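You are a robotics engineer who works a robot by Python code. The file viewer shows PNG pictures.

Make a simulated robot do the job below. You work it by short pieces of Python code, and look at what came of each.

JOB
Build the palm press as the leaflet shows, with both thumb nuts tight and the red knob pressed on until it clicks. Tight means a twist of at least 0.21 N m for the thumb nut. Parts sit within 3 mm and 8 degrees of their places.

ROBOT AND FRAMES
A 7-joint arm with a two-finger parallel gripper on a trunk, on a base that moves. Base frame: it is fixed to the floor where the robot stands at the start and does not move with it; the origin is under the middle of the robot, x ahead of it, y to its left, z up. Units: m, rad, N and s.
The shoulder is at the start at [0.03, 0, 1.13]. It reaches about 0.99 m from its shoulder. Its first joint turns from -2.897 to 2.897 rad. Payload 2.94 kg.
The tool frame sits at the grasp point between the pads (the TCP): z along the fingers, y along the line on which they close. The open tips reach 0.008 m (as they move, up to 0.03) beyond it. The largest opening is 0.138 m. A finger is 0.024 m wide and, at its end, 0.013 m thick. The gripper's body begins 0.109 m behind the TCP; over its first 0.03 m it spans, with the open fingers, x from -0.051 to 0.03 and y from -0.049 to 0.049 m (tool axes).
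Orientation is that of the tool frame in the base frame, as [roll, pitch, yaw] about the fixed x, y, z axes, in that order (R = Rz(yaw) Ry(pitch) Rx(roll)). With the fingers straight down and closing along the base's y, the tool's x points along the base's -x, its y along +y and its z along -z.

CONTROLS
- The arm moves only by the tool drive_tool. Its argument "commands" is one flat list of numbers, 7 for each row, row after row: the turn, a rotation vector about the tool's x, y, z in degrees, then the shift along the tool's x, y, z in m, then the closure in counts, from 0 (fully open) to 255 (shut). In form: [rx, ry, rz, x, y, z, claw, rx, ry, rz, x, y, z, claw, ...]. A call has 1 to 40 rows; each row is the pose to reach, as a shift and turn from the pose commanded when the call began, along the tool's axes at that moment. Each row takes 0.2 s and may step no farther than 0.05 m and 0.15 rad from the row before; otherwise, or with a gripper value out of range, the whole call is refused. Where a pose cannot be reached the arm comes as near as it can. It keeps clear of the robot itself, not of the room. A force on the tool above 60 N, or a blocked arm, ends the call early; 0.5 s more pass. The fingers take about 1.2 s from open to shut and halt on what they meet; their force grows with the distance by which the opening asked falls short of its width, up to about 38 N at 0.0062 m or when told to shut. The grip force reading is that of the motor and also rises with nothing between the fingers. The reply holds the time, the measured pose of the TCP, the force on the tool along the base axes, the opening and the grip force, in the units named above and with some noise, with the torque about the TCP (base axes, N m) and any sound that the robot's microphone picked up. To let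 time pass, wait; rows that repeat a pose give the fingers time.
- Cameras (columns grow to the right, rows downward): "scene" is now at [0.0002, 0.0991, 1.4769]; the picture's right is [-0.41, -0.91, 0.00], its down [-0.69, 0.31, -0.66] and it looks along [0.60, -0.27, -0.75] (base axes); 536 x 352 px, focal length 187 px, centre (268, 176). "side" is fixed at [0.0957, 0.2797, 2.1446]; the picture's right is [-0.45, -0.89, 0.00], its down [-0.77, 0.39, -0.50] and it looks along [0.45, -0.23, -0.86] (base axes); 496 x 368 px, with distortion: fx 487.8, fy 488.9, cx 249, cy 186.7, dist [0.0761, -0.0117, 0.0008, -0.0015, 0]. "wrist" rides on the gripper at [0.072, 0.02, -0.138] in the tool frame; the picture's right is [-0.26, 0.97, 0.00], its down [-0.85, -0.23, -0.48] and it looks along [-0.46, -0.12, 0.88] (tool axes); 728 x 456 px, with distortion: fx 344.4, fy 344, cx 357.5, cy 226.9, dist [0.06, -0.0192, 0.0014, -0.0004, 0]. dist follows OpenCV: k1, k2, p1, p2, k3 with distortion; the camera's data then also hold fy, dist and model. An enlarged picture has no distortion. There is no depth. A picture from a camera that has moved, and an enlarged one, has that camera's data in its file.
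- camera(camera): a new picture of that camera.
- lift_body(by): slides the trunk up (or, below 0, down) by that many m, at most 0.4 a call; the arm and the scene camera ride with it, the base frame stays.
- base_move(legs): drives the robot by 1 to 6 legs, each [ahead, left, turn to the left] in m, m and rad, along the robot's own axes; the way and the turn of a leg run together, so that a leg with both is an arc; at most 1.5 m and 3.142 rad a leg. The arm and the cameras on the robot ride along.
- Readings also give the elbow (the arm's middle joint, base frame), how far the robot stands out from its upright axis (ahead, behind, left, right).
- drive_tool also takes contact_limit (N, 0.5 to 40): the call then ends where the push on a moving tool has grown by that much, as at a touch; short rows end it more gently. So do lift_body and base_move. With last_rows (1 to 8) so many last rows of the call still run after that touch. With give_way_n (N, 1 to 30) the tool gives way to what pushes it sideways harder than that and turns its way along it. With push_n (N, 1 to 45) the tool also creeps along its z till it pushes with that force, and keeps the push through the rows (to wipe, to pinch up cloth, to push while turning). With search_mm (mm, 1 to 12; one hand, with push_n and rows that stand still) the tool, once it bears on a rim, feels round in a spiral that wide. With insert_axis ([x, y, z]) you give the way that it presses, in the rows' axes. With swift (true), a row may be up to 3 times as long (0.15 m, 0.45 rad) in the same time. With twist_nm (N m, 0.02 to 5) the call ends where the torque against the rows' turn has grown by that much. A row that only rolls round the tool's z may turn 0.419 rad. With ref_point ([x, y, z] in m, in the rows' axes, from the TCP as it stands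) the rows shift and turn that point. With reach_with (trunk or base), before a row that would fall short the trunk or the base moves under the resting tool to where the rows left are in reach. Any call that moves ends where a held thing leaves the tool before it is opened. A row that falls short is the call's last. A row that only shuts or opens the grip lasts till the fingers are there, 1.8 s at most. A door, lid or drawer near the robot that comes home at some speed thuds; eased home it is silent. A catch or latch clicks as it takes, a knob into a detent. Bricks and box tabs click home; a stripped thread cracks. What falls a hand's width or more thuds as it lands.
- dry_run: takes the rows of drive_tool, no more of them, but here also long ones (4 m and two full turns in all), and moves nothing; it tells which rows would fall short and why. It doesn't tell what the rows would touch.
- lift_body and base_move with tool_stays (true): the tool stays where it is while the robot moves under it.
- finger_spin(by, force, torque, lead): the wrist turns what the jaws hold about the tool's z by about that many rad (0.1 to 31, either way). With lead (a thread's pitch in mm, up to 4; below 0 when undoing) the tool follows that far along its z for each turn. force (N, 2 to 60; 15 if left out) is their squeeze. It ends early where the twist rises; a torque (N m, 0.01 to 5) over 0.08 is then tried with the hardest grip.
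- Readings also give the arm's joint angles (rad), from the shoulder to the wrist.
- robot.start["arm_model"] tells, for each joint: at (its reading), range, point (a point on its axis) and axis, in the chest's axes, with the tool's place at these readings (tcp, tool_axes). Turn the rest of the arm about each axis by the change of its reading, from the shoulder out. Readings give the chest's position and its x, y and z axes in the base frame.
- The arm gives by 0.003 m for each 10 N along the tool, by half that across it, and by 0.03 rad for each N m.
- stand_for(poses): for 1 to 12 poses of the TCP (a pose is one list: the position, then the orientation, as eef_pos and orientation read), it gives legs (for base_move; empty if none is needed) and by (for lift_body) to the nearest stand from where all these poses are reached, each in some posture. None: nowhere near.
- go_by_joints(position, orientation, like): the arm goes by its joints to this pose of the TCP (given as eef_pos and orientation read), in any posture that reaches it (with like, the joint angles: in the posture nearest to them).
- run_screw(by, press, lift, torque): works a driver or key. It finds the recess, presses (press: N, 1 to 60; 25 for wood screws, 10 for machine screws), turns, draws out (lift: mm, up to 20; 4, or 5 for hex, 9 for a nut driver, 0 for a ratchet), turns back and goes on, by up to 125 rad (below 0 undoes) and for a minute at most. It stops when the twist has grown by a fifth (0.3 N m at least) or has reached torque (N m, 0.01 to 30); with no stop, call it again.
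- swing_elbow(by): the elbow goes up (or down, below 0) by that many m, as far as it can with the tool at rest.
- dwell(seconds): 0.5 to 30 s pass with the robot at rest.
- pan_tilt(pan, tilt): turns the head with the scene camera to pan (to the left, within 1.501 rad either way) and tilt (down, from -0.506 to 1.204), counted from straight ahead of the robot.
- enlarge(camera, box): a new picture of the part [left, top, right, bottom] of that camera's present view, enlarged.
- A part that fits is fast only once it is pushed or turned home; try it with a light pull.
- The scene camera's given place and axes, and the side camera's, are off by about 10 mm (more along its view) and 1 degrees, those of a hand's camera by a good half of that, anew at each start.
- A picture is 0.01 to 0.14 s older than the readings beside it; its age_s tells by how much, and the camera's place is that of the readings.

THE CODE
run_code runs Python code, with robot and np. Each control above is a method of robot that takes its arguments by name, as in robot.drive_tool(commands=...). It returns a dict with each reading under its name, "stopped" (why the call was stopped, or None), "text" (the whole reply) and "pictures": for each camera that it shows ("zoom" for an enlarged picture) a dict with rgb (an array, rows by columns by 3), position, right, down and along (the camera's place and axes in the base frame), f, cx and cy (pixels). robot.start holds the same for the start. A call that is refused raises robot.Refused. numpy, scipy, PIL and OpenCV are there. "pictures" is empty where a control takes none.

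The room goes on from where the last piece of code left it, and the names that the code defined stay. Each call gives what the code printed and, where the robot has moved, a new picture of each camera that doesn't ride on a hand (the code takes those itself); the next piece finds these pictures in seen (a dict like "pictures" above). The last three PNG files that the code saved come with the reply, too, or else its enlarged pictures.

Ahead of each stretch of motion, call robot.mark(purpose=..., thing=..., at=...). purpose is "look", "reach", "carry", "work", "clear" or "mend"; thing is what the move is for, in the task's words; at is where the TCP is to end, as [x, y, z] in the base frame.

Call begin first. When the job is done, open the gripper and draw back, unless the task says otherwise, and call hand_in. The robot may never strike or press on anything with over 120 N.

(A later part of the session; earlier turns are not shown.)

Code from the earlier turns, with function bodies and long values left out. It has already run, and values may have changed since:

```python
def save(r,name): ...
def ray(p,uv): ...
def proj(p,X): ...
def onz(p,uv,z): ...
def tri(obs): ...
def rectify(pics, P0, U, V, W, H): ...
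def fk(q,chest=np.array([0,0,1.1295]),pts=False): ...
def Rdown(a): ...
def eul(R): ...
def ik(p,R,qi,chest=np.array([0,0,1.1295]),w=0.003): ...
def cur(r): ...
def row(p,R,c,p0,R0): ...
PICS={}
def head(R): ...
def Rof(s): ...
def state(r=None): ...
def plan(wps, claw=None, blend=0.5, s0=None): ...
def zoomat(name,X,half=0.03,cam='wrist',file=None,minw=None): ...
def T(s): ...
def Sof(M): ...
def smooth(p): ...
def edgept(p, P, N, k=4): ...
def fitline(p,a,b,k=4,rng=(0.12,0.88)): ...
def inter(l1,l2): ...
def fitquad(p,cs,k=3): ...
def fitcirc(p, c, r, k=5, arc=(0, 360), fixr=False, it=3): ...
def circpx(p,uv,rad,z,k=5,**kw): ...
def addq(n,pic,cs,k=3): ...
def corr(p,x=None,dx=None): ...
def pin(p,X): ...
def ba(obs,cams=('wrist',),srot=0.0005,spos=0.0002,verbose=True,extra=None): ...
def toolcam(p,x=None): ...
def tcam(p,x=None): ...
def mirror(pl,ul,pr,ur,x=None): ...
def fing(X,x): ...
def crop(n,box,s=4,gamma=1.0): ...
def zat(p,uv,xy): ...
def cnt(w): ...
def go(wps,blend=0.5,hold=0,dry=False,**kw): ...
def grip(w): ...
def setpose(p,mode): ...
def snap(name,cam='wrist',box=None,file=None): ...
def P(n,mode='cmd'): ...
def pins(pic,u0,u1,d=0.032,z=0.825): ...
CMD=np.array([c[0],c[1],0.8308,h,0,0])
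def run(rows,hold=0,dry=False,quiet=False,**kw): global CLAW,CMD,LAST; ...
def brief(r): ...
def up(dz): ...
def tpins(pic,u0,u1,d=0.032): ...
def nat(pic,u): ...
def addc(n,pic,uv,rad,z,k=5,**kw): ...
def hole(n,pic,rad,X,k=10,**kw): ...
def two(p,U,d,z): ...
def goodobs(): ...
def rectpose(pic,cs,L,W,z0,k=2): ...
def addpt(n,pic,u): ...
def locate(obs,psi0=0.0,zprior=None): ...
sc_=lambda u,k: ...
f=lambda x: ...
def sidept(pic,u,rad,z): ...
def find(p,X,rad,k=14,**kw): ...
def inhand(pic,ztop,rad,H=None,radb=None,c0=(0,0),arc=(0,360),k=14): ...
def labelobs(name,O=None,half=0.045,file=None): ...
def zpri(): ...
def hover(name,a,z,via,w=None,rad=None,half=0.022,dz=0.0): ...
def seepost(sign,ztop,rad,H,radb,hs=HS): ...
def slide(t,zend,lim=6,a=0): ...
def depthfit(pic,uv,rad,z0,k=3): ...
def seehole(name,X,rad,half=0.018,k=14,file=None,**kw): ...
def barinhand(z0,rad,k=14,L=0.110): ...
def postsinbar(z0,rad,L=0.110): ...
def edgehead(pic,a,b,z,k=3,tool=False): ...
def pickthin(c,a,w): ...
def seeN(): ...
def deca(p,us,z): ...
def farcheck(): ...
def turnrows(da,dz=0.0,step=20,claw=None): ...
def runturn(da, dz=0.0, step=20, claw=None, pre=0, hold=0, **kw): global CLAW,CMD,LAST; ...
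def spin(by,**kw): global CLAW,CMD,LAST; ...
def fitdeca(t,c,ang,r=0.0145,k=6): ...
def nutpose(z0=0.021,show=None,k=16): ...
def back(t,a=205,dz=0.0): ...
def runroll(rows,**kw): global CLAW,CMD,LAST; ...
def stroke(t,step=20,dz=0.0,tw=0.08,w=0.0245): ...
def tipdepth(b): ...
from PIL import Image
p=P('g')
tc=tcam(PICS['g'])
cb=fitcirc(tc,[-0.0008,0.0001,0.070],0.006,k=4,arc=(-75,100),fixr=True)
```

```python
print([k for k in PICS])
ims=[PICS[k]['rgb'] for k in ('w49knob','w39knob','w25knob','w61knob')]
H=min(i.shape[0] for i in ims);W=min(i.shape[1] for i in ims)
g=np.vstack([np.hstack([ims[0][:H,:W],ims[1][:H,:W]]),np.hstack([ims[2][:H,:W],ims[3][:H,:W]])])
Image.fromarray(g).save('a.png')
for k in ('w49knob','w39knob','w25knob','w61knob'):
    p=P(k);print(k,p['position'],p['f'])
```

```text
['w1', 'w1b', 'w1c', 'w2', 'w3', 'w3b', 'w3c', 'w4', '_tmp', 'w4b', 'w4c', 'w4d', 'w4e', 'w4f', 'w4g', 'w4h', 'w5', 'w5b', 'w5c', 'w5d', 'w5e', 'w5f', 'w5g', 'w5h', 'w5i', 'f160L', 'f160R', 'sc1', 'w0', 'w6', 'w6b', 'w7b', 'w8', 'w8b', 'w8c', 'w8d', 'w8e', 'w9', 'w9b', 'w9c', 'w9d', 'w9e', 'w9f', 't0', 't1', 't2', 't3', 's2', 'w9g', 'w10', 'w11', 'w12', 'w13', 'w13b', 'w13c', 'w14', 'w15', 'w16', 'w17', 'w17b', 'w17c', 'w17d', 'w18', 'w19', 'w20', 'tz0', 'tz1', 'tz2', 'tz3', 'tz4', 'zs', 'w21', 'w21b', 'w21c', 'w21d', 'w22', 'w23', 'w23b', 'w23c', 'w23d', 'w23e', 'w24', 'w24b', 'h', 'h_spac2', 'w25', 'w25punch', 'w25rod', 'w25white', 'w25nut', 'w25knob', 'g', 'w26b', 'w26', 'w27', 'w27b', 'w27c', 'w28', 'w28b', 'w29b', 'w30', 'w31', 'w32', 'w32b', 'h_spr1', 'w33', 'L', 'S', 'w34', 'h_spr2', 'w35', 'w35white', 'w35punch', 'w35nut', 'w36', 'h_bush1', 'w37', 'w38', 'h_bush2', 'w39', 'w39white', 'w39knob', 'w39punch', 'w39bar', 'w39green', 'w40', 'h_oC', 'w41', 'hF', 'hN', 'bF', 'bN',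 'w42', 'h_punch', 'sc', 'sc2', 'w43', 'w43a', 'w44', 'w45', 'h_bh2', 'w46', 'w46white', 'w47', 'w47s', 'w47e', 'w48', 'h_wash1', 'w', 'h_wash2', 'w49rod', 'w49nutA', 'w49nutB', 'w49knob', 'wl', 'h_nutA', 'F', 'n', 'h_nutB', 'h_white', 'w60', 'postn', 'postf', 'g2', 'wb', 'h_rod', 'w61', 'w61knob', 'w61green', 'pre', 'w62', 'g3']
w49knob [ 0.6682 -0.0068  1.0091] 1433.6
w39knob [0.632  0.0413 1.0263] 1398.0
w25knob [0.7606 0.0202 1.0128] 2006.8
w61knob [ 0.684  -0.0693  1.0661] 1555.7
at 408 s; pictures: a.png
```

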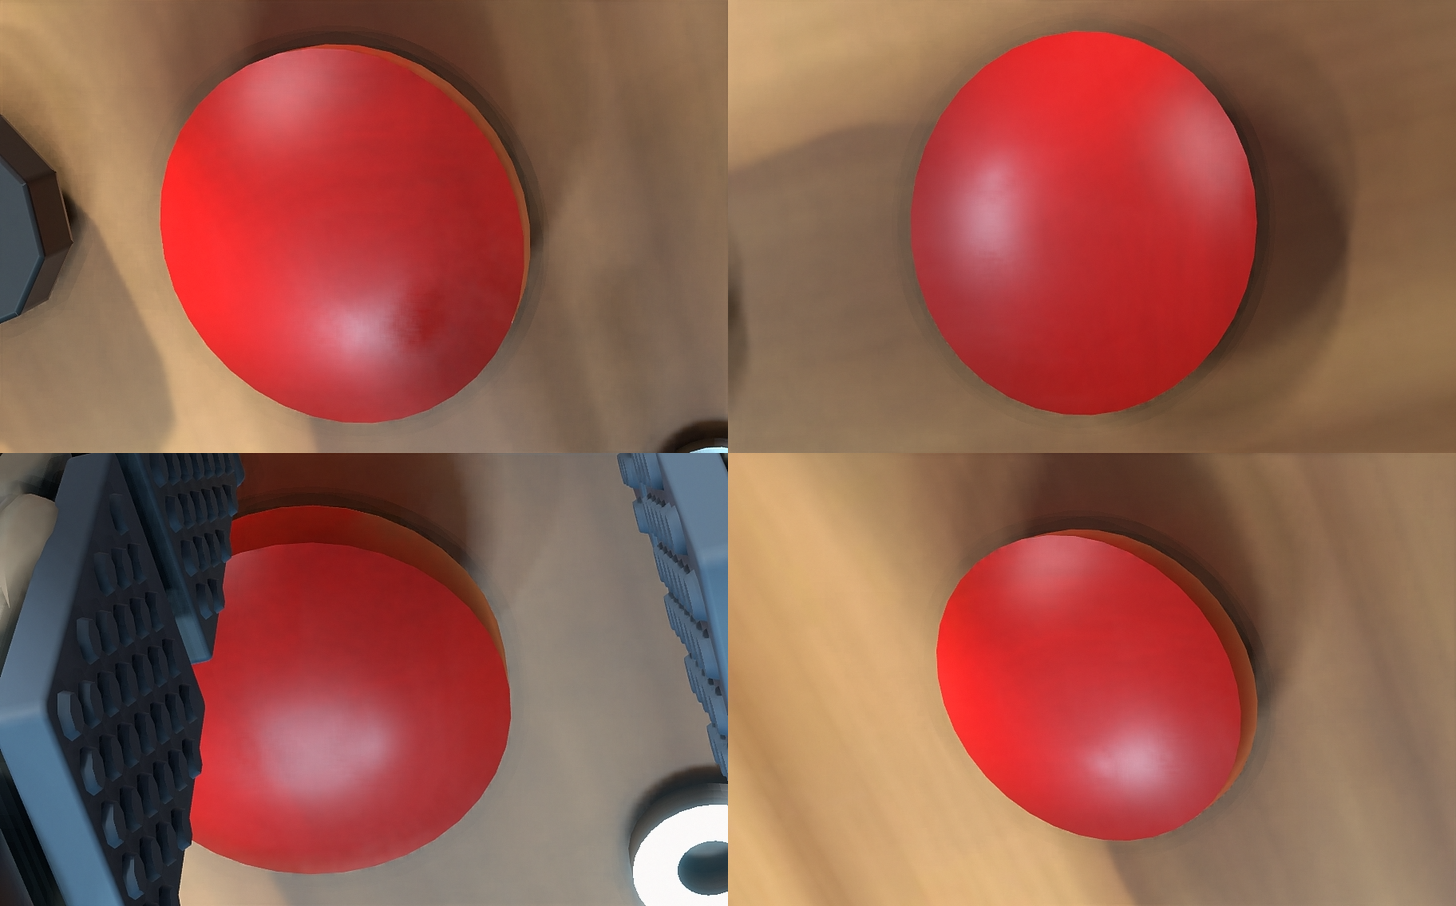

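```python
zoomat('sk',[0.636,0.033,0.82],half=0.04,cam='scene');zoomat('sk2',[0.636,0.033,0.82],half=0.04,cam='side')
a=PICS['sk']['rgb'];b=PICS['sk2']['rgb']
H=min(a.shape[0],b.shape[0])
Image.fromarray(np.hstack([a[:H],b[:H]])).save('a.png')
for k in ['t0','t1','t2','t3','tz0','tz1','tz2','tz3','tz4','w5b','w5c','w5d','w5e','w5f','w5g','w5h','w4b','w4c','w4d','w4e','w4f','w4h','w3b','w3c','w1b','w1c']:
    p=PICS[k];print(k,p['rgb'].shape,np.round(p['position'],3),round(float(p['f'])))
ks=['t0','t1','t2','t3','tz0','tz1','tz2','tz3','tz4','w5b','w5c','w5d','w5e','w5f','w5g','w5h','w4b','w4c','w4d','w4e','w4f','w4h','w3b','w3c','w1b']
th=[np.array(Image.fromarray(PICS[k]['rgb']).resize((290,180))) for k in ks]
Image.fromarray(np.vstack([np.hstack(th[i:i+5]) for i in range(0,25,5)])).save('b.png')
```

```text
t0 (453, 728, 3) [ 0.598 -0.135  1.008] 1450
t1 (453, 728, 3) [ 0.598 -0.135  1.008] 1450
t2 (453, 728, 3) [ 0.598 -0.135  1.008] 1450
t3 (453, 728, 3) [ 0.598 -0.135  1.008] 1450
tz0 (369, 496, 3) [0.096 0.28  2.145] 2922
tz1 (369, 496, 3) [0.096 0.28  2.145] 2916
tz2 (369, 496, 3) [0.096 0.28  2.145] 2928
tz3 (369, 496, 3) [0.096 0.28  2.145] 2925
tz4 (369, 496, 3) [0.096 0.28  2.145] 2919
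w5b (453, 728, 3) [ 0.544 -0.127  1.04 ] 1704
w5c (453, 728, 3) [ 0.544 -0.127  1.04 ] 1800
w5d (453, 728, 3) [ 0.544 -0.127  1.04 ] 1626
w5e (453, 728, 3) [ 0.544 -0.127  1.04 ] 942
w5f (453, 728, 3) [ 0.544 -0.127  1.04 ] 1177
w5g (453, 728, 3) [ 0.544 -0.127  1.04 ] 1270
w5h (453, 728, 3) [ 0.544 -0.127  1.04 ] 1785
w4b (453, 728, 3) [ 0.551 -0.028  1.129] 1039
w4c (453, 728, 3) [ 0.551 -0.028  1.129] 1557
w4d (453, 728, 3) [ 0.551 -0.028  1.129] 1267
w4e (453, 728, 3) [ 0.551 -0.028  1.129] 1390
w4f (453, 728, 3) [ 0.551 -0.028  1.129] 1333
w4h (453, 728, 3) [ 0.551 -0.028  1.129] 929
w3b (453, 728, 3) [ 0.47  -0.099  1.364] 1430
w3c (453, 728, 3) [ 0.47  -0.099  1.364] 1582
w1b (453, 728, 3) [ 0.47  -0.093  1.438] 1430
w1c (453, 728, 3) [ 0.47  -0.093  1.438] 1582
at 408 s; pictures: a.png, b.png
```

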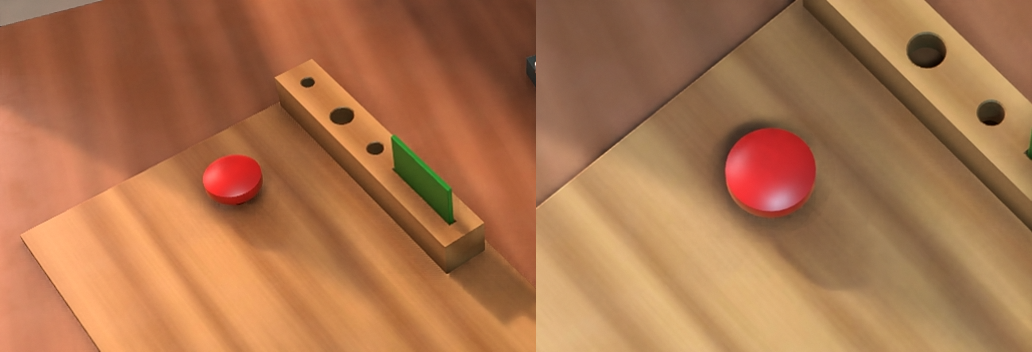

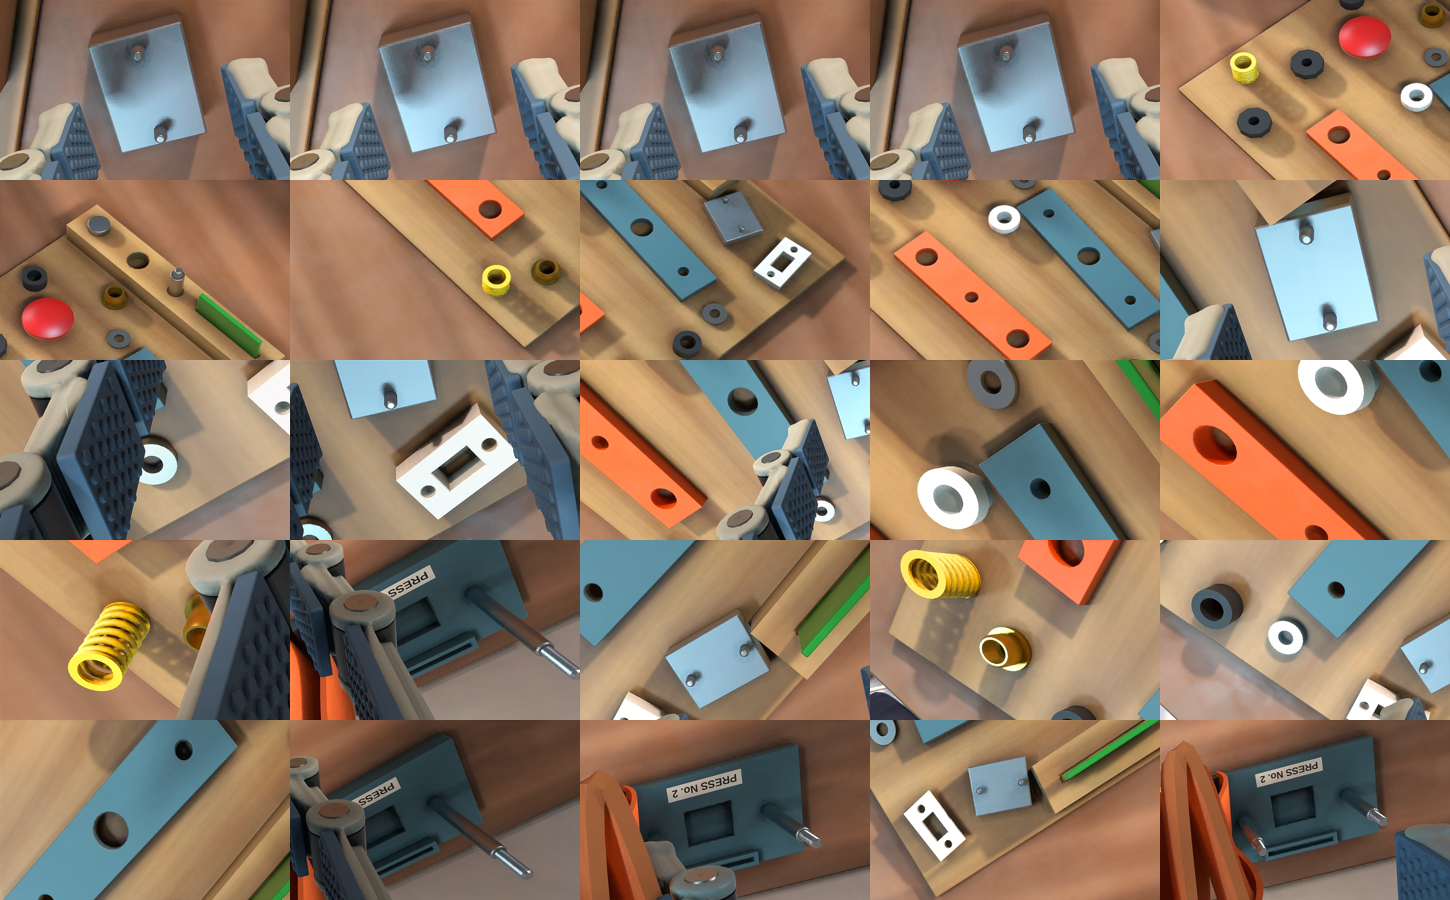

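```python
for k in ['w0','w1','w2','w3','f160L','f160R','sc1','s2','zs','sc','sc2']:
    p=PICS[k];print(k,p['rgb'].shape,np.round(p['position'],3),np.round(p['along'],2),round(float(p['f'])))
import glob;print(sorted(glob.glob('*.png')))
snap('lf','side',box=[85,70,170,190],file='a.png')
crop('sk',[180,130,290,230],6,0.8)
```

```text
w0 (456, 728, 3) [ 0.145 -0.26   1.283] [ 0.46 -0.12 -0.88] 344
w1 (456, 728, 3) [ 0.47  -0.093  1.438] [-0.13 -0.46 -0.88] 344
w2 (456, 728, 3) [ 0.471 -0.097  1.364] [-0.12 -0.46 -0.88] 344
w3 (456, 728, 3) [ 0.47  -0.099  1.364] [-0.12 -0.46 -0.88] 344
f160L (453, 728, 3) [ 0.544 -0.127  1.04 ] [-0.45  0.17 -0.88] 1204
f160R (453, 728, 3) [ 0.544 -0.127  1.04 ] [-0.45  0.17 -0.88] 1203
sc1 (352, 536, 3) [0.    0.099 1.477] [ 0.6  -0.27 -0.75] 1113
s2 (369, 496, 3) [0.096 0.28  2.145] [ 0.45 -0.23 -0.86] 1103
zs (369, 496, 3) [0.096 0.28  2.145] [ 0.45 -0.23 -0.86] 1808
sc (352, 536, 3) [0.    0.099 1.48 ] [ 0.6  -0.27 -0.75] 826
sc2 (352, 536, 3) [0.    0.099 1.479] [ 0.6  -0.27 -0.75] 1111
['a.png', 'b.png', 'c.png', 'g.png', 'g2.png', 'w60.png']
at 408 s; pictures: a.png
```

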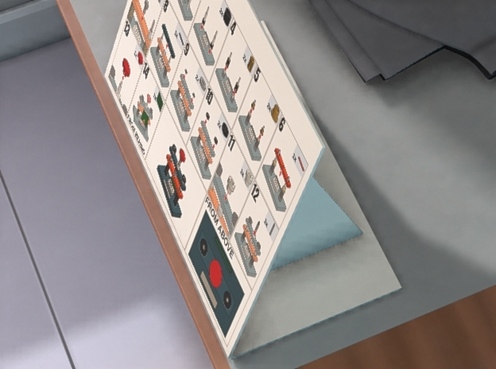

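```python
import cv2
snap('lfA','side',box=[70,60,153,121.5]);snap('lfB','side',box=[80,110,163,171.5])
base=snap('lf0','side')
from PIL import Image
Image.fromarray(base['rgb'][0:200,50:170]).resize((600,1000),Image.LANCZOS).save('c.png')
a=PICS['lfA']['rgb'];b=PICS['lfB']['rgb']
Image.fromarray(np.vstack([a,b])).resize((992,1476),Image.LANCZOS).save('a.png')
```

```text
at 408 s; pictures: c.png, a.png
```

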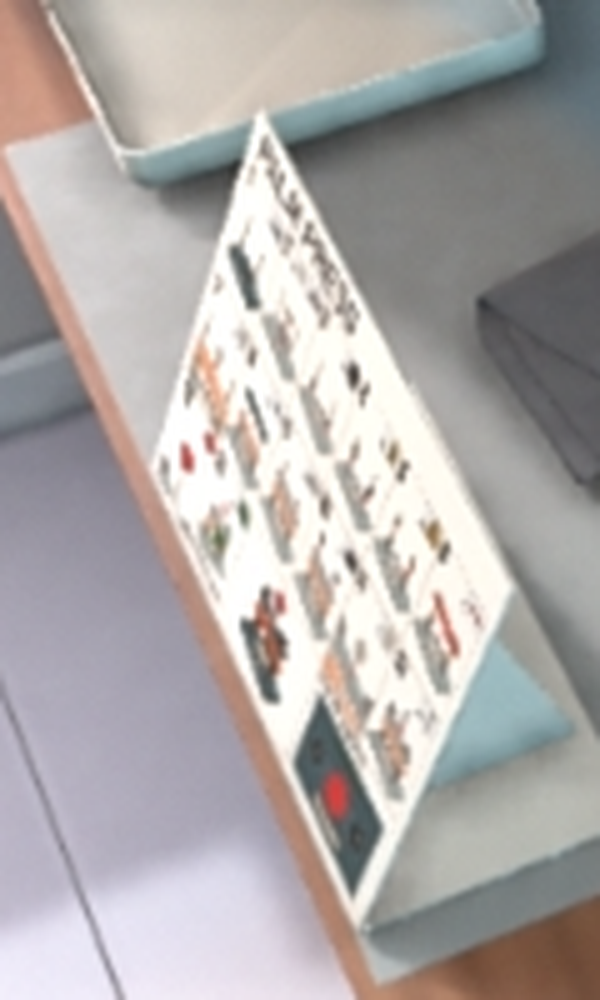

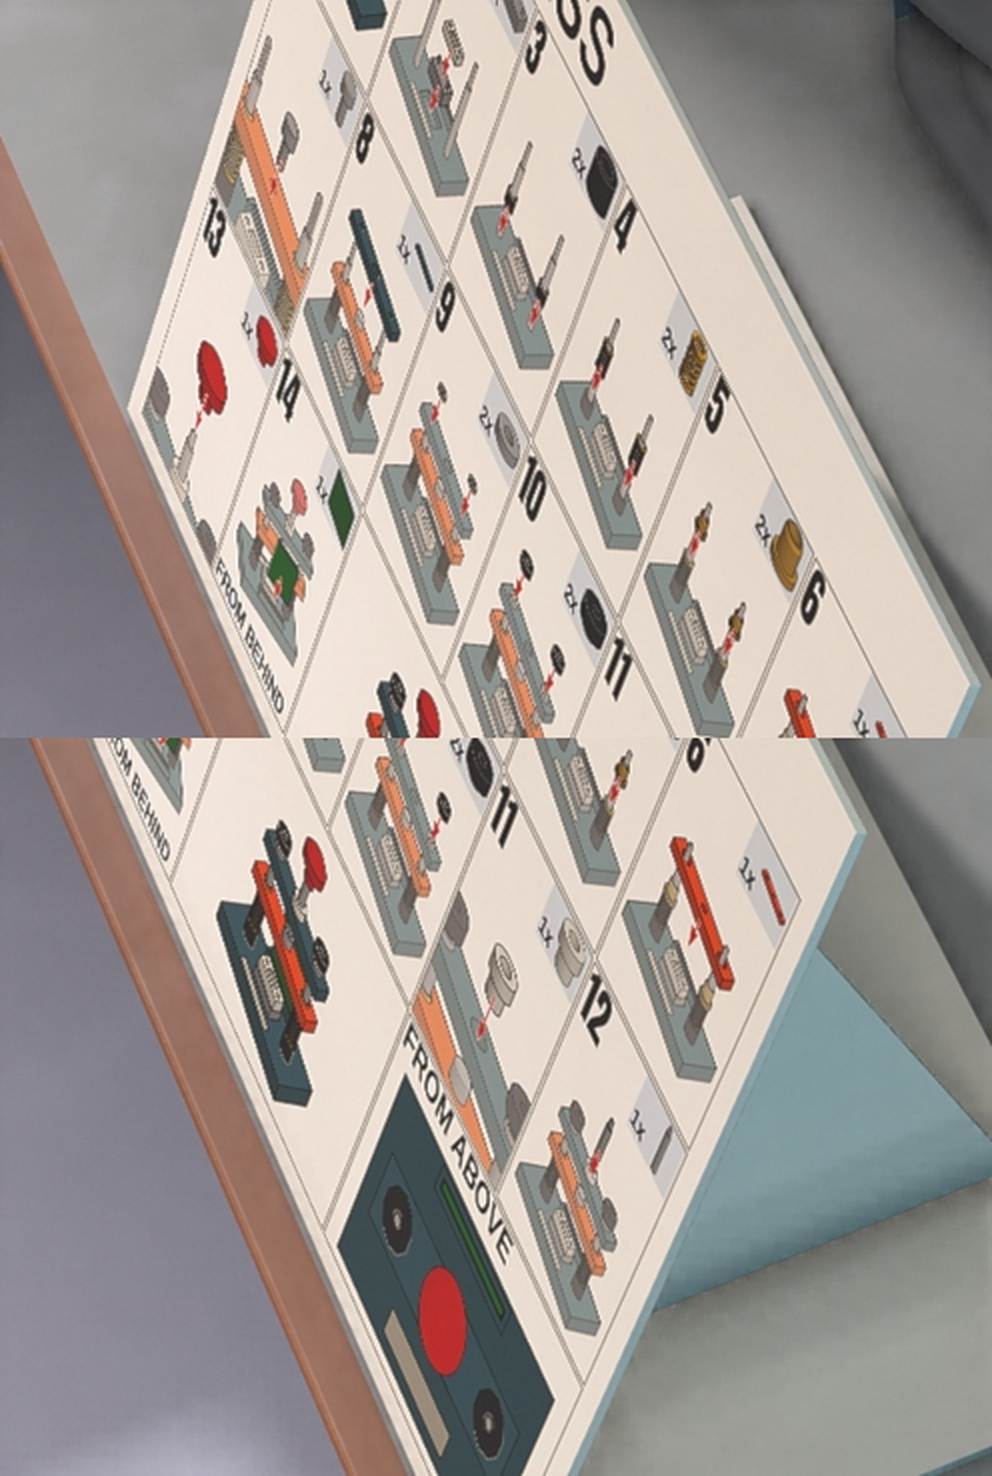

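```python
b0=PICS['lf0']
crn=np.array([[102.4,22],[152.8,118.4],[121.6,185.6],[80,92]])
# map the corners to zoom pictures via rays
def tozoom(z,uv):
    o,d=ray(b0,uv);return proj(z,o+d)[0]
Wd,Hd=2100,1500
out=np.zeros((Hd,Wd,3),np.uint8)
for nme in ('lfB','lfA'):
    z=PICS[nme];src=np.float32([tozoom(z,c) for c in crn]);M=cv2.getPerspectiveTransform(src,np.float32([[0,0],[Wd,0],[Wd,Hd],[0,Hd]]))
    w=cv2.warpPerspective(z['rgb'],M,(Wd,Hd),flags=cv2.INTER_CUBIC);m=cv2.warpPerspective(np.ones(z['rgb'].shape[:2],np.uint8),M,(Wd,Hd),flags=cv2.INTER_NEAREST)>0
    m=cv2.erode(m.astype(np.uint8),np.ones((15,15),np.uint8))>0
    out[m]=w[m]
Image.fromarray(out[1000:,:1400]).save('a.png')
# knob rim fit
ks=('w49knob','w39knob','w25knob','w61knob')
for z in (0.822,0.826,0.830,0.834,0.838):
    print(z)
    for k in ks:
        p=P(k)
        px={'w49knob':(343,236),'w39knob':(356,223),'w25knob':(305,255),'w61knob':(360,235)}[k]
        c0=onz(p,px,z);d=(c0-p['position'])@p['along']
        c,r,q=fitcirc(p,c0,0.022*d/0.18 if k!='w61knob' else 0.022,k=14);c,r,q=fitcirc(p,c,r,k=4)
        print('  ',k,c,round(r,4),round(q,2))
```

```text
0.822
   w49knob [0.6343 0.0355 0.822 ] 0.0228 0.99
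   w39knob [0.6355 0.0338 0.822 ] 0.0227 1.0
   w25knob [0.6306 0.0372 0.822 ] 0.0273 0.46
   w61knob [0.6354 0.0386 0.822 ] 0.0226 0.96
0.826
   w49knob [0.635  0.0346 0.826 ] 0.0223 0.99
   w39knob [0.6354 0.0339 0.826 ] 0.0223 1.0
   w25knob [0.6334 0.0369 0.826 ] 0.0267 0.46
   w61knob [0.6362 0.0369 0.826 ] 0.0223 0.96
0.83
   w49knob [0.6357 0.0337 0.83  ] 0.0218 0.99
   w39knob [0.6354 0.0341 0.83  ] 0.0219 1.0
   w25knob [0.6361 0.0365 0.83  ] 0.0261 0.46
   w61knob [0.637  0.0351 0.83  ] 0.0219 0.96
0.834
   w49knob [0.6365 0.0328 0.834 ] 0.0213 0.99
   w39knob [0.6353 0.0342 0.834 ] 0.0214 1.0
   w25knob [0.6388 0.0362 0.834 ] 0.0256 0.46
   w61knob [0.6378 0.0333 0.834 ] 0.0215 0.96
0.838
   w49knob [0.6372 0.0318 0.838 ] 0.0208 0.99
   w39knob [0.6352 0.0344 0.838 ] 0.021 1.0
   w25knob [0.6416 0.0358 0.838 ] 0.025 0.46
   w61knob [0.6386 0.0316 0.838 ] 0.0211 0.96
at 408 s; pictures: a.png
```

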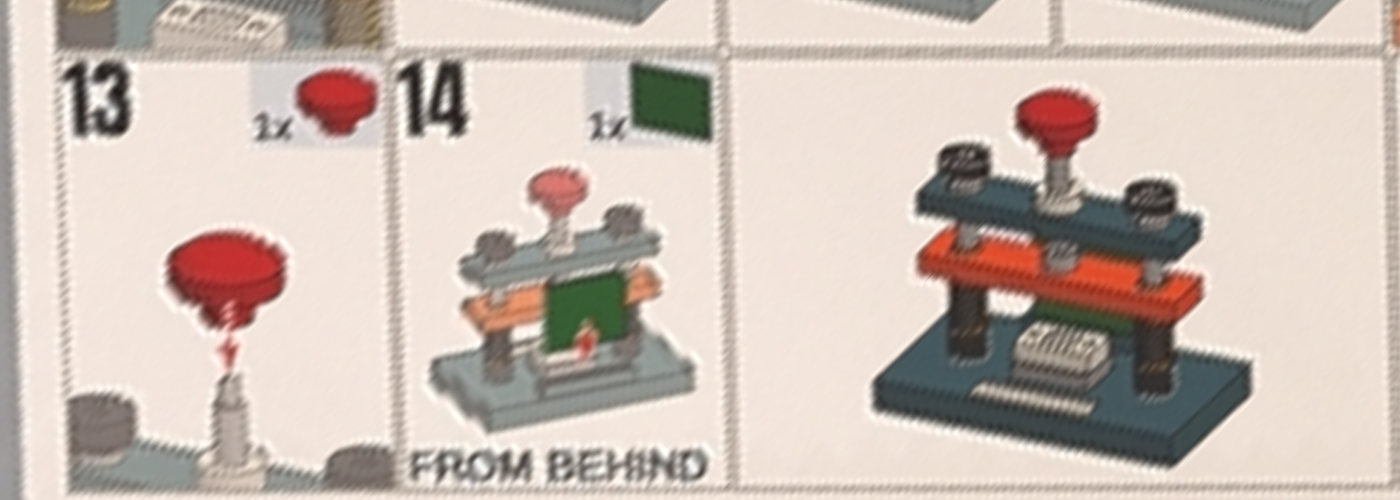

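```python
robot.mark(purpose='clear',thing='push rod',at=[0.5904,-0.2845,1.003])
grip(0.020)
go([([0.5904,-0.2845,1.003],90,0.10,cnt(0.04))],blend=0.3)
O=locate(labelobs('L',half=0.04),zprior=zpri())
zoomat('rodin',[0.590,-0.285,0.94],half=0.025,file='a.png')
p=P('rodin');print(find(p,[0.5902,-0.2855,0.924],0.013,k=14,arc=(-20,200)))
snap('w63','wrist',file='b.png')
```

```text
t 409.0 p [ 0.5892 -0.2842  0.9591] a 90.07 tilt [ 0.003 -0.001] F [0.28, 0.15, 0.0] M [-0.03, 0.01, 0.02] w 0.02 gf 0.1
    err [-0.0012  0.0003 -0.0001  0.0689  0.003  -0.0006]
t 410.1 p [ 0.5874 -0.2833  1.0036] a 90.07 tilt [ 0.001 -0.003] F [0.2, -0.5, 0.3] M [-0.02, -0.02, -0.01] w 0.04 gf 0.0
    err [-0.003   0.0012  0.0006  0.0689  0.001  -0.0026]
press at [ 0.5908 -0.2839  0.8173] psi 0.06 res [ -1.3 -10.   -3.8  -9.7   0.6  10.9   4.7   9.3   0.2  -1.1]
(array([ 0.5912, -0.2863,  0.924 ]), np.float64(0.013135470473118681), np.float64(0.8611111111111112))
at 410 s; pictures: scene, side, a.png, b.png
```

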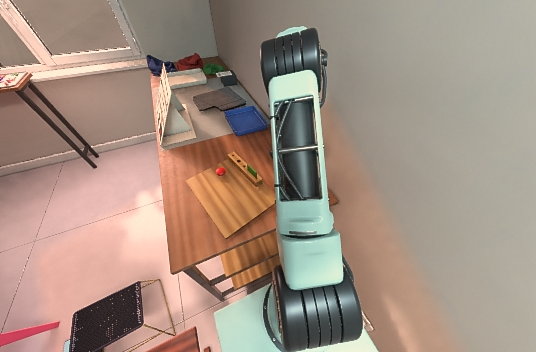

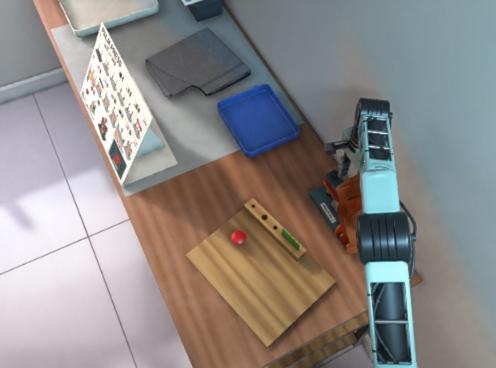

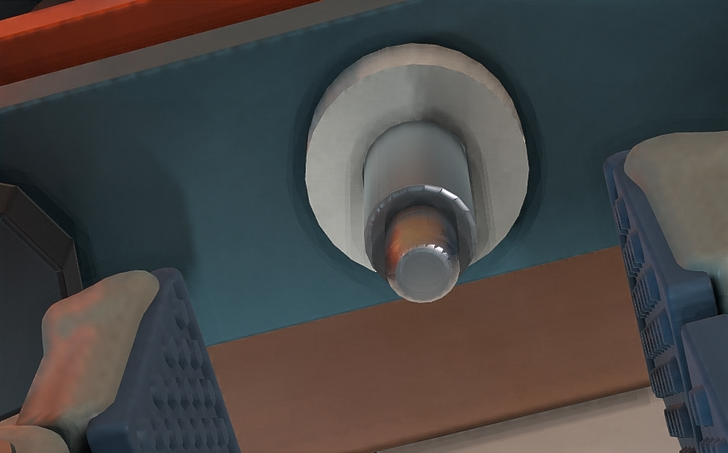

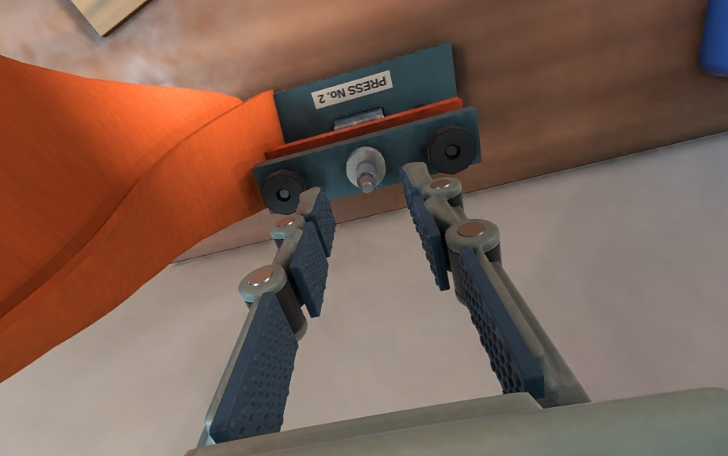

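```python
p=P('rodin')
for z in (0.954,0.956,0.958):
    c0=onz(p,[424,272],z);print('tip',z,fitcirc(p,c0,0.003,k=4),fitcirc(p,onz(p,[423,266],z-0.001),0.004,k=4,arc=(180,360)))
for z in (0.942,0.944,0.946):
    c0=onz(p,[421,236],z);print('sh',z,fitcirc(p,c0,0.006,k=4,arc=(-10,190)))
t=np.array([0.6360,0.0345])
robot.mark(purpose='reach',thing='red knob',at=[t[0],t[1],0.848])
go([([0.605,-0.17,0.995],80,0.22,cnt(0.056)),([t[0],t[1]-0.01,0.93],60,0.25),([t[0],t[1],0.885],60,0.12)],blend=0.6)
zoomat('h',[t[0],t[1],0.829],half=0.035,file='b.png');PICS['h_knob']=PICS['h']
p=P('h');print(find(p,[t[0],t[1],0.829],0.022,k=14))
snap('w64','wrist',file='a.png')
```

```text
tip 0.954 (array([ 0.5913, -0.2871,  0.954 ]), np.float64(0.0032112514824103543), np.float64(0.5416666666666666)) (array([ 0.5909, -0.2868,  0.953 ]), np.float64(0.003880499629338964), np.float64(1.0))
tip 0.956 (array([ 0.5913, -0.2863,  0.956 ]), np.float64(0.0031566318148143124), np.float64(0.5694444444444444)) (array([ 0.5911, -0.286 ,  0.955 ]), np.float64(0.0038398928292532595), np.float64(1.0))
tip 0.958 (array([ 0.5915, -0.2855,  0.958 ]), np.float64(0.0031310782206529567), np.float64(0.5555555555555556)) (array([ 0.5912, -0.2852,  0.957 ]), np.float64(0.003799207197095674), np.float64(1.0))
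sh 0.942 (array([ 0.5908, -0.2876,  0.942 ]), np.float64(0.006187294363837208), np.float64(0.9444444444444444))
sh 0.944 (array([ 0.5909, -0.2869,  0.944 ]), np.float64(0.006125652331405919), np.float64(0.9305555555555556))
sh 0.946 (array([ 0.5911, -0.2861,  0.946 ]), np.float64(0.006064558890210653), np.float64(0.9444444444444444))
t 413.0 p [0.6354 0.0354 0.8849] a 60.33 tilt [0.005 0.003] F [0.4, -0.3, 0.1] M [-0.01, 0.05, 0.01] w 0.0561 gf 0.1
    err [-0.0006  0.0009 -0.0001  0.3329  0.0054  0.0034]
(array([0.6355, 0.0339, 0.829 ]), np.float64(0.022069678957510174), np.float64(0.9583333333333334))
at 413 s; pictures: scene, side, b.png, a.png
```

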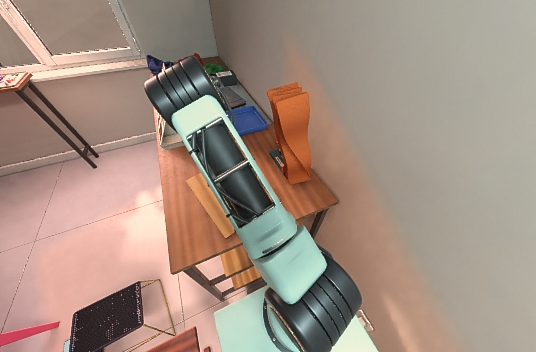

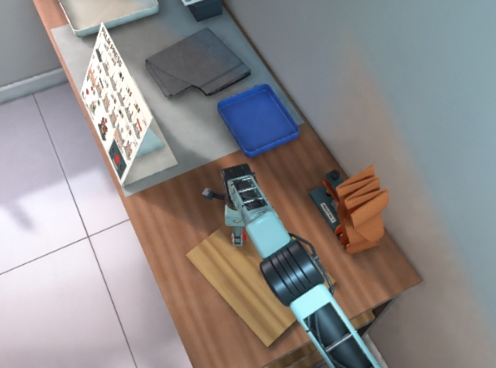

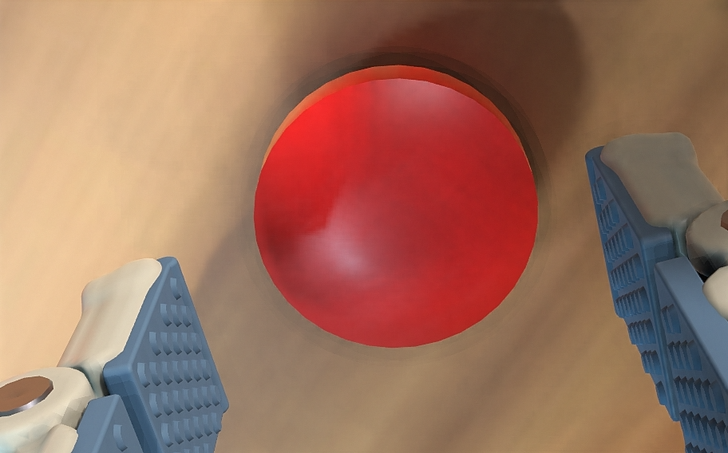

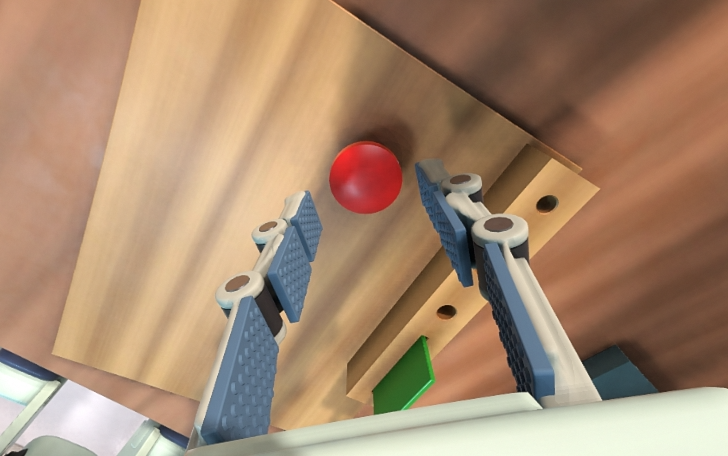

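```python
p=P('h_knob')
for z in (0.819,0.821,0.823):
    print(z,fitcirc(p,[0.6355,0.0339,z],0.022,k=3,arc=(30,120),fixr=True))
zoomat('w64green',[0.552,-0.088,0.855],half=0.045)
t=np.array([0.6355,0.0339])
go([([t[0],t[1],0.848],60,0.07)],blend=0.4)
zoomat('pre',[t[0],t[1],0.829],half=0.04,file='a.png')
p=P('pre');print(find(p,[t[0],t[1],0.829],0.022,k=14))
grip(0.039)
zoomat('g',[t[0],t[1],0.829],half=0.04,file='b.png')
inhand('g',0.019,0.022)
```

```text
0.819 (array([0.6351, 0.0337, 0.819 ]), 0.022, np.float64(0.9027777777777778))
0.821 (array([0.6355, 0.034 , 0.821 ]), 0.022, np.float64(0.9027777777777778))
0.823 (array([0.6359, 0.0343, 0.823 ]), 0.022, np.float64(0.9166666666666666))
t 414.2 p [0.6356 0.0356 0.8473] a 60.33 tilt [0.005 0.003] F [-0.2, -0.4, -0.4] M [-0.03, 0.02, 0.0] w 0.0561 gf 0.1
    err [ 0.0001  0.0017 -0.0007  0.3329  0.0054  0.0034]
(array([0.6361, 0.0343, 0.829 ]), np.float64(0.02207970850664946), np.float64(0.9444444444444444))
t 415.3 p [0.6355 0.0358 0.8475] a 59.82 tilt [0.006 0.003] F [0.31, 0.07, -0.12] M [-0.01, 0.02, -0.01] w 0.0435 gf 21.6
    err [-0.      0.0019 -0.0005 -0.1826  0.0063  0.0028]
in hand top [ 0.0003 -0.      0.019 ] r 0.0221 q 0.90
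at 415 s; pictures: scene, side, a.png, b.png
```

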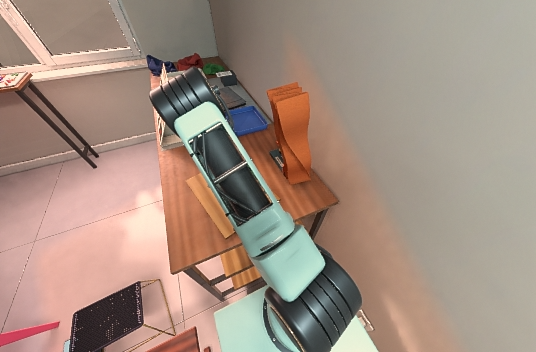

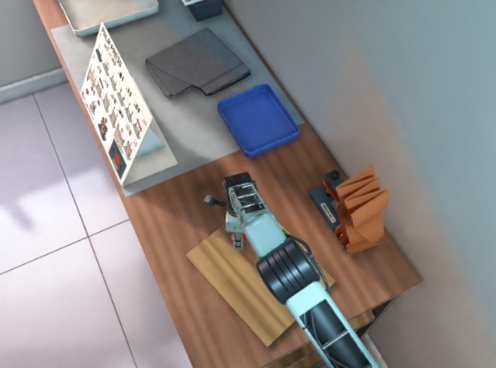

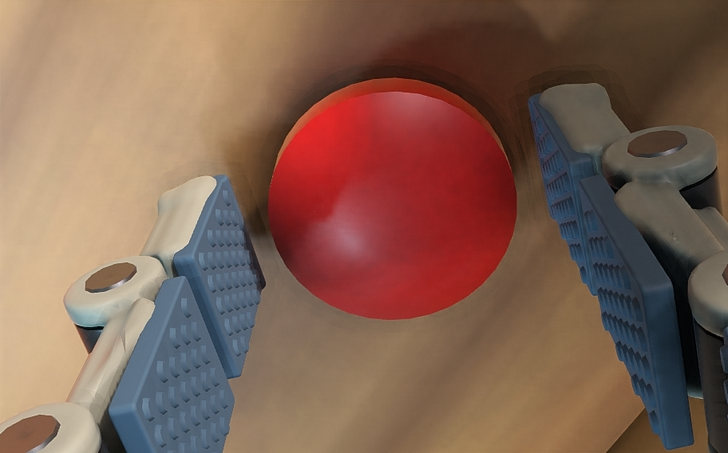

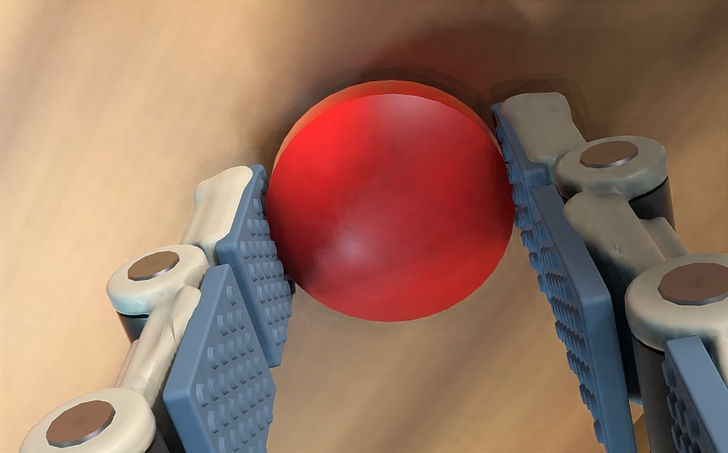

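```python
robot.mark(purpose='carry',thing='red knob',at=[0.590,-0.2855,0.997])
go([([t[0],t[1],0.875],60,0.07),([0.625,-0.04,0.98],66,0.16),([0.596,-0.235,1.02],88,0.17),([0.590,-0.2855,1.015],90,0.09),([0.590,-0.2855,1.004],90,0.04)],blend=0.6)
zoomat('g',[0.590,-0.275,0.955],half=0.045,file='b.png')
ck=inhand('g',0.019,0.022)
p=P('g');print(find(p,[0.5902,-0.2855,0.924],0.013,k=10,arc=(40,140)))
for nm,x in (('n',0.535),('f',0.645)):
    zoomat('post'+nm,[x,-0.285,0.933],half=0.02)
print(tcam(PICS['g'])['position'])
snap('w65','wrist',file='a.png')
```

```text
t 419.6 p [ 0.5892 -0.2858  1.0049] a 89.67 tilt [ 0.003 -0.005] F [0.0, -0.5, -0.2] M [0.01, 0.01, 0.0] w 0.0435 gf 22.2
    err [-0.0008 -0.0003  0.0009 -0.3325  0.003  -0.0046]
in hand top [ 0.0003 -0.      0.019 ] r 0.0221 q 0.82
(array([ 0.5915, -0.2824,  0.924 ]), np.float64(0.012504079387022879), np.float64(1.0))
[ 0.071   0.0145 -0.141 ]
at 420 s; pictures: scene, side, b.png, a.png
```

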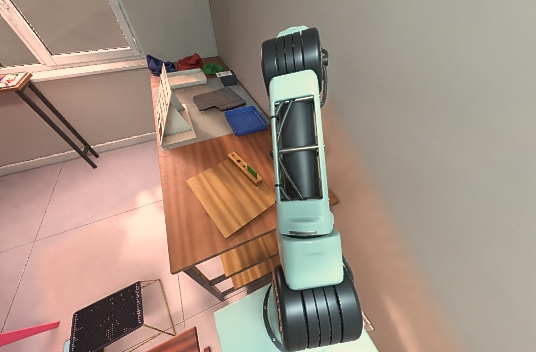

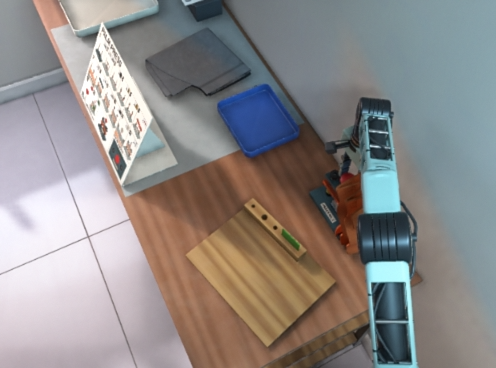

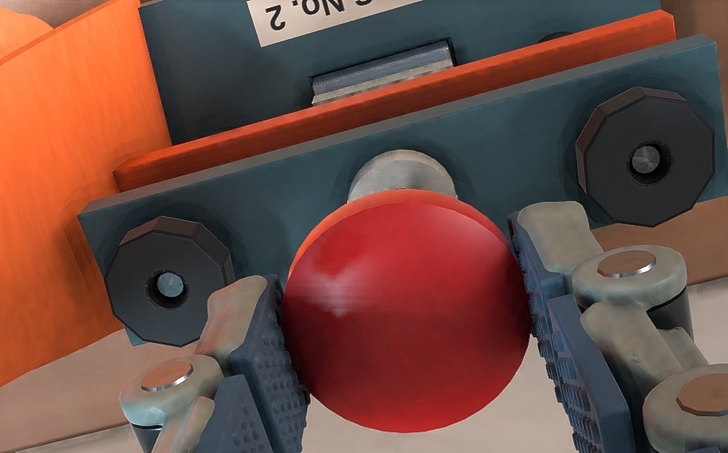

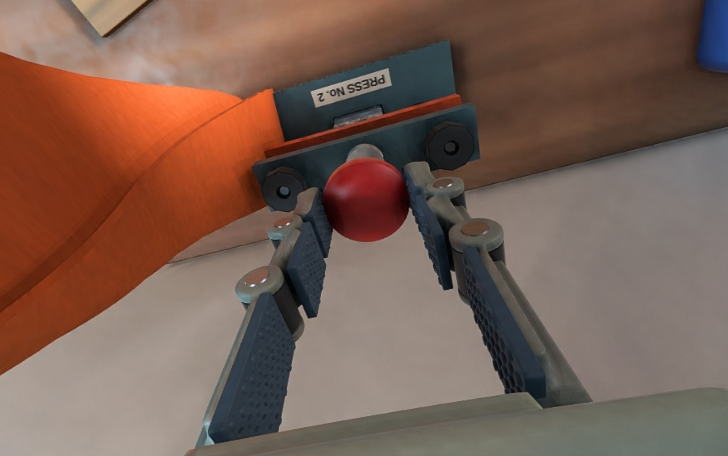

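```python
zoomat('g2',[0.590,-0.275,0.925],half=0.012,file='b.png')
for k in ('rodin','g2'):
    p=P(k)
    print(k,'foot',fitcirc(p,[0.5908,-0.2858,0.916],0.013,k=6,arc=(30,135),fixr=True),'top',fitcirc(p,[0.5908,-0.2858,0.924],0.013,k=6,arc=(50,130),fixr=True))
for k in ('w63','w65'):
    p=P(k)
    print(k,[fitcirc(p,[x,-0.2855,0.931],0.003,k=2,fixr=True)[0] for x in (0.536,0.646)])
p=P('g');print(onz(p,[170,286],0.931),onz(p,[646,160],0.931))
for nm,x in (('n',0.5355),('f',0.6455)):
    q=P('post'+nm);print(nm,fitcirc(q,[x,-0.285,0.931],0.003,k=6,fixr=True))
```

```text
rodin foot (array([ 0.5913, -0.2859,  0.916 ]), 0.013, np.float64(1.0)) top (array([ 0.5912, -0.2862,  0.924 ]), 0.013, np.float64(1.0))
g2 foot (array([ 0.5911, -0.285 ,  0.916 ]), 0.013, np.float64(1.0)) top (array([ 0.591 , -0.2852,  0.924 ]), 0.013, np.float64(0.9861111111111112))
w63 [array([ 0.5349, -0.2857,  0.931 ]), array([ 0.6461, -0.2857,  0.931 ])]
w65 [array([ 0.5352, -0.2845,  0.931 ]), array([ 0.6455, -0.2847,  0.931 ])]
[ 0.5353 -0.285   0.931 ] [ 0.6456 -0.285   0.931 ]
n (array([ 0.5354, -0.2847,  0.931 ]), 0.003, np.float64(0.9861111111111112))
f (array([ 0.6456, -0.2849,  0.931 ]), 0.003, np.float64(1.0))
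at 420 s; pictures: b.png
```

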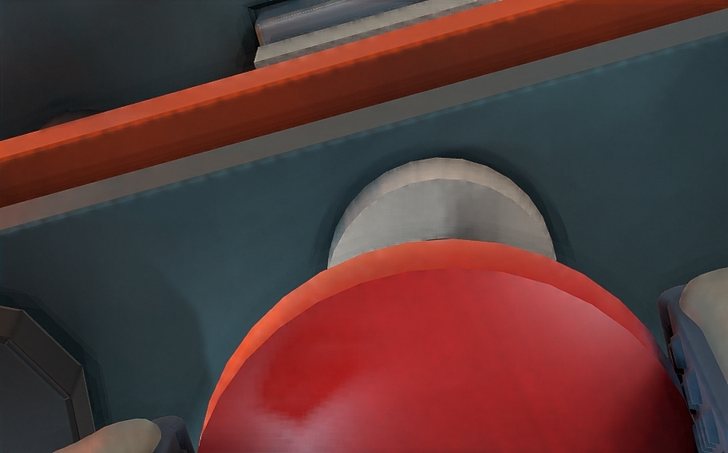

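```python
robot.mark(purpose='carry',thing='red knob',at=[0.5910,-0.2857,0.988])
r=go([([0.5910,-0.2857,1.000],90,0.015),([0.5910,-0.2857,0.984],90,0.012)],blend=0.1,contact_limit=4)
print(r['text'])
zoomat('g2',[0.590,-0.275,0.945],half=0.03,file='b.png')
p=P('g2');print('foot',fitcirc(p,[0.5908,-0.2858,0.916],0.013,k=6,arc=(50,115),fixr=True))
zoomat('g',[0.590,-0.285,0.965],half=0.04)
ck=inhand('g',0.019,0.022)
```

```text
t 421.8 p [ 0.59   -0.2857  0.9888] a 90.24 tilt [ 0.003 -0.002] F [0.1, 0.4, 0.1] M [0.02, 0.05, -0.01] w 0.0435 gf 21.6
    ['heard: snap', "stopped in row 9: the force on the tool changed by as much as was asked; the commanded pose now lies on the row's line, as far along as the tool got"]
    err [-0.001   0.      0.      0.2407  0.003  -0.0016]
time_s: 421.8
eef_pos: [0.59, -0.2857, 0.9888]
orientation: [3.14, -0.003, 1.575]
wrist_force: [0.1, 0.4, 0.1]
moment: [0.02, 0.05, -0.01]
grip_width: 0.0435
finger_force: 21.6
joint angles: [0.297, 0.852, -0.34, 1.098, 0.274, 1.232, 0.948]
elbow: [0.3078, -0.0976, 1.3452]
joints allow a turn about the tool's z of: [2.269, -4.363]
trunk travel left (down, up): [-0.354, 0.099]
robot x, y, heading: [-0.0038, 0.0021, 0.001]
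stands out: [0.639, 0.283, 0.283, 0.337]
chest position: [-0.0003, -0.0008, 1.1335]
chest axes: [[1.0, 0.0, 0.0], [0.0, 1.0, 0.0], [0.0, 0.0, 1.0]]
head pan, tilt: [-0.421, 0.855]
heard: snap
stopped in row 9: the force on the tool changed by as much as was asked; the commanded pose now lies on the row's line, as far along as the tool got
foot (array([ 0.5908, -0.2848,  0.916 ]), 0.013, np.float64(1.0))
in hand top [0.0003 0.     0.019 ] r 0.0221 q 0.88
at 422 s; pictures: scene, side, b.png
```

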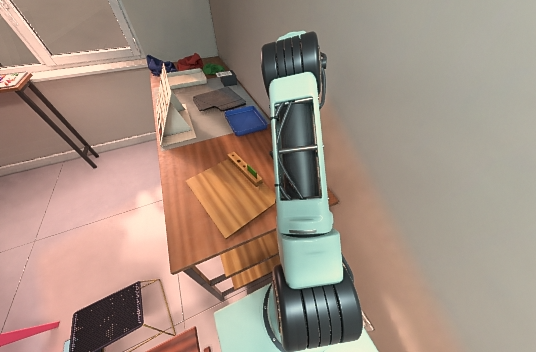

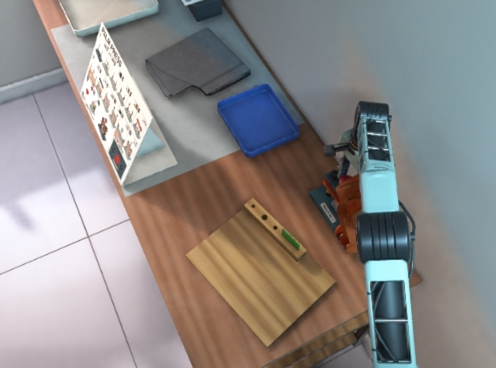

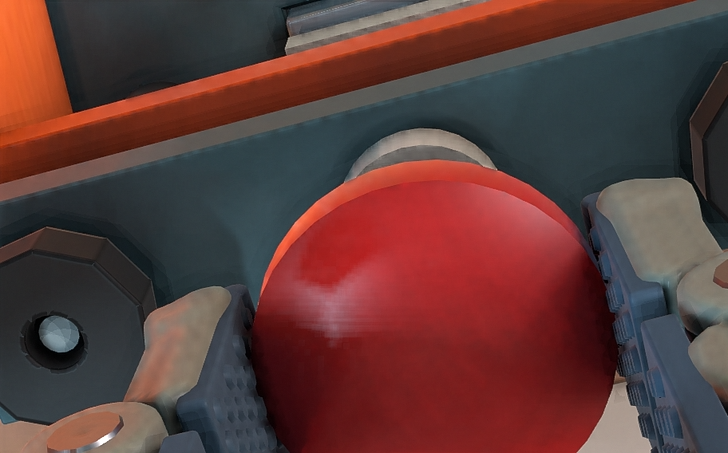

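```python
robot.mark(purpose='work',thing='red knob',at=[0.5910,-0.2857,0.986])
r=go([([0.5910,-0.2857,0.982],90,0.008)],blend=0.1,contact_limit=12)
zp=state()[2]
zoomat('g2',[0.590,-0.275,0.945],half=0.045,file='a.png')
zoomat('g',[0.590,-0.285,0.965],half=0.04);ck=inhand('g',0.019,0.022)
robot.mark(purpose='work',thing='red knob',at=[0.5910,-0.2857,0.993])
r=go([([0.5910,-0.2857,0.993],90,0.015)],blend=0.1,hold=6)
zoomat('g2',[0.590,-0.275,0.945],half=0.045,file='b.png')
```

```text
t 423.1 p [ 0.5898 -0.286   0.9895] a 90.24 tilt [ 0.002 -0.007] F [-0.4, 1.1, 10.9] M [0.07, 0.06, -0.01] w 0.0435 gf 21.1
    err [-0.0012 -0.0003  0.0075  0.2405  0.002  -0.0066]
in hand top [ 0.0003 -0.      0.019 ] r 0.0221 q 0.88
t 425.4 p [ 0.5904 -0.2847  0.993 ] a 90.18 tilt [ 0.004 -0.006] F [-0.08, -0.24, -0.74] M [-0.01, 0.01, 0.0] w 0.0435 gf 21.5
    err [-0.0006  0.001   0.      0.1829  0.004  -0.0056]
at 425 s; pictures: scene, side, a.png, b.png
```

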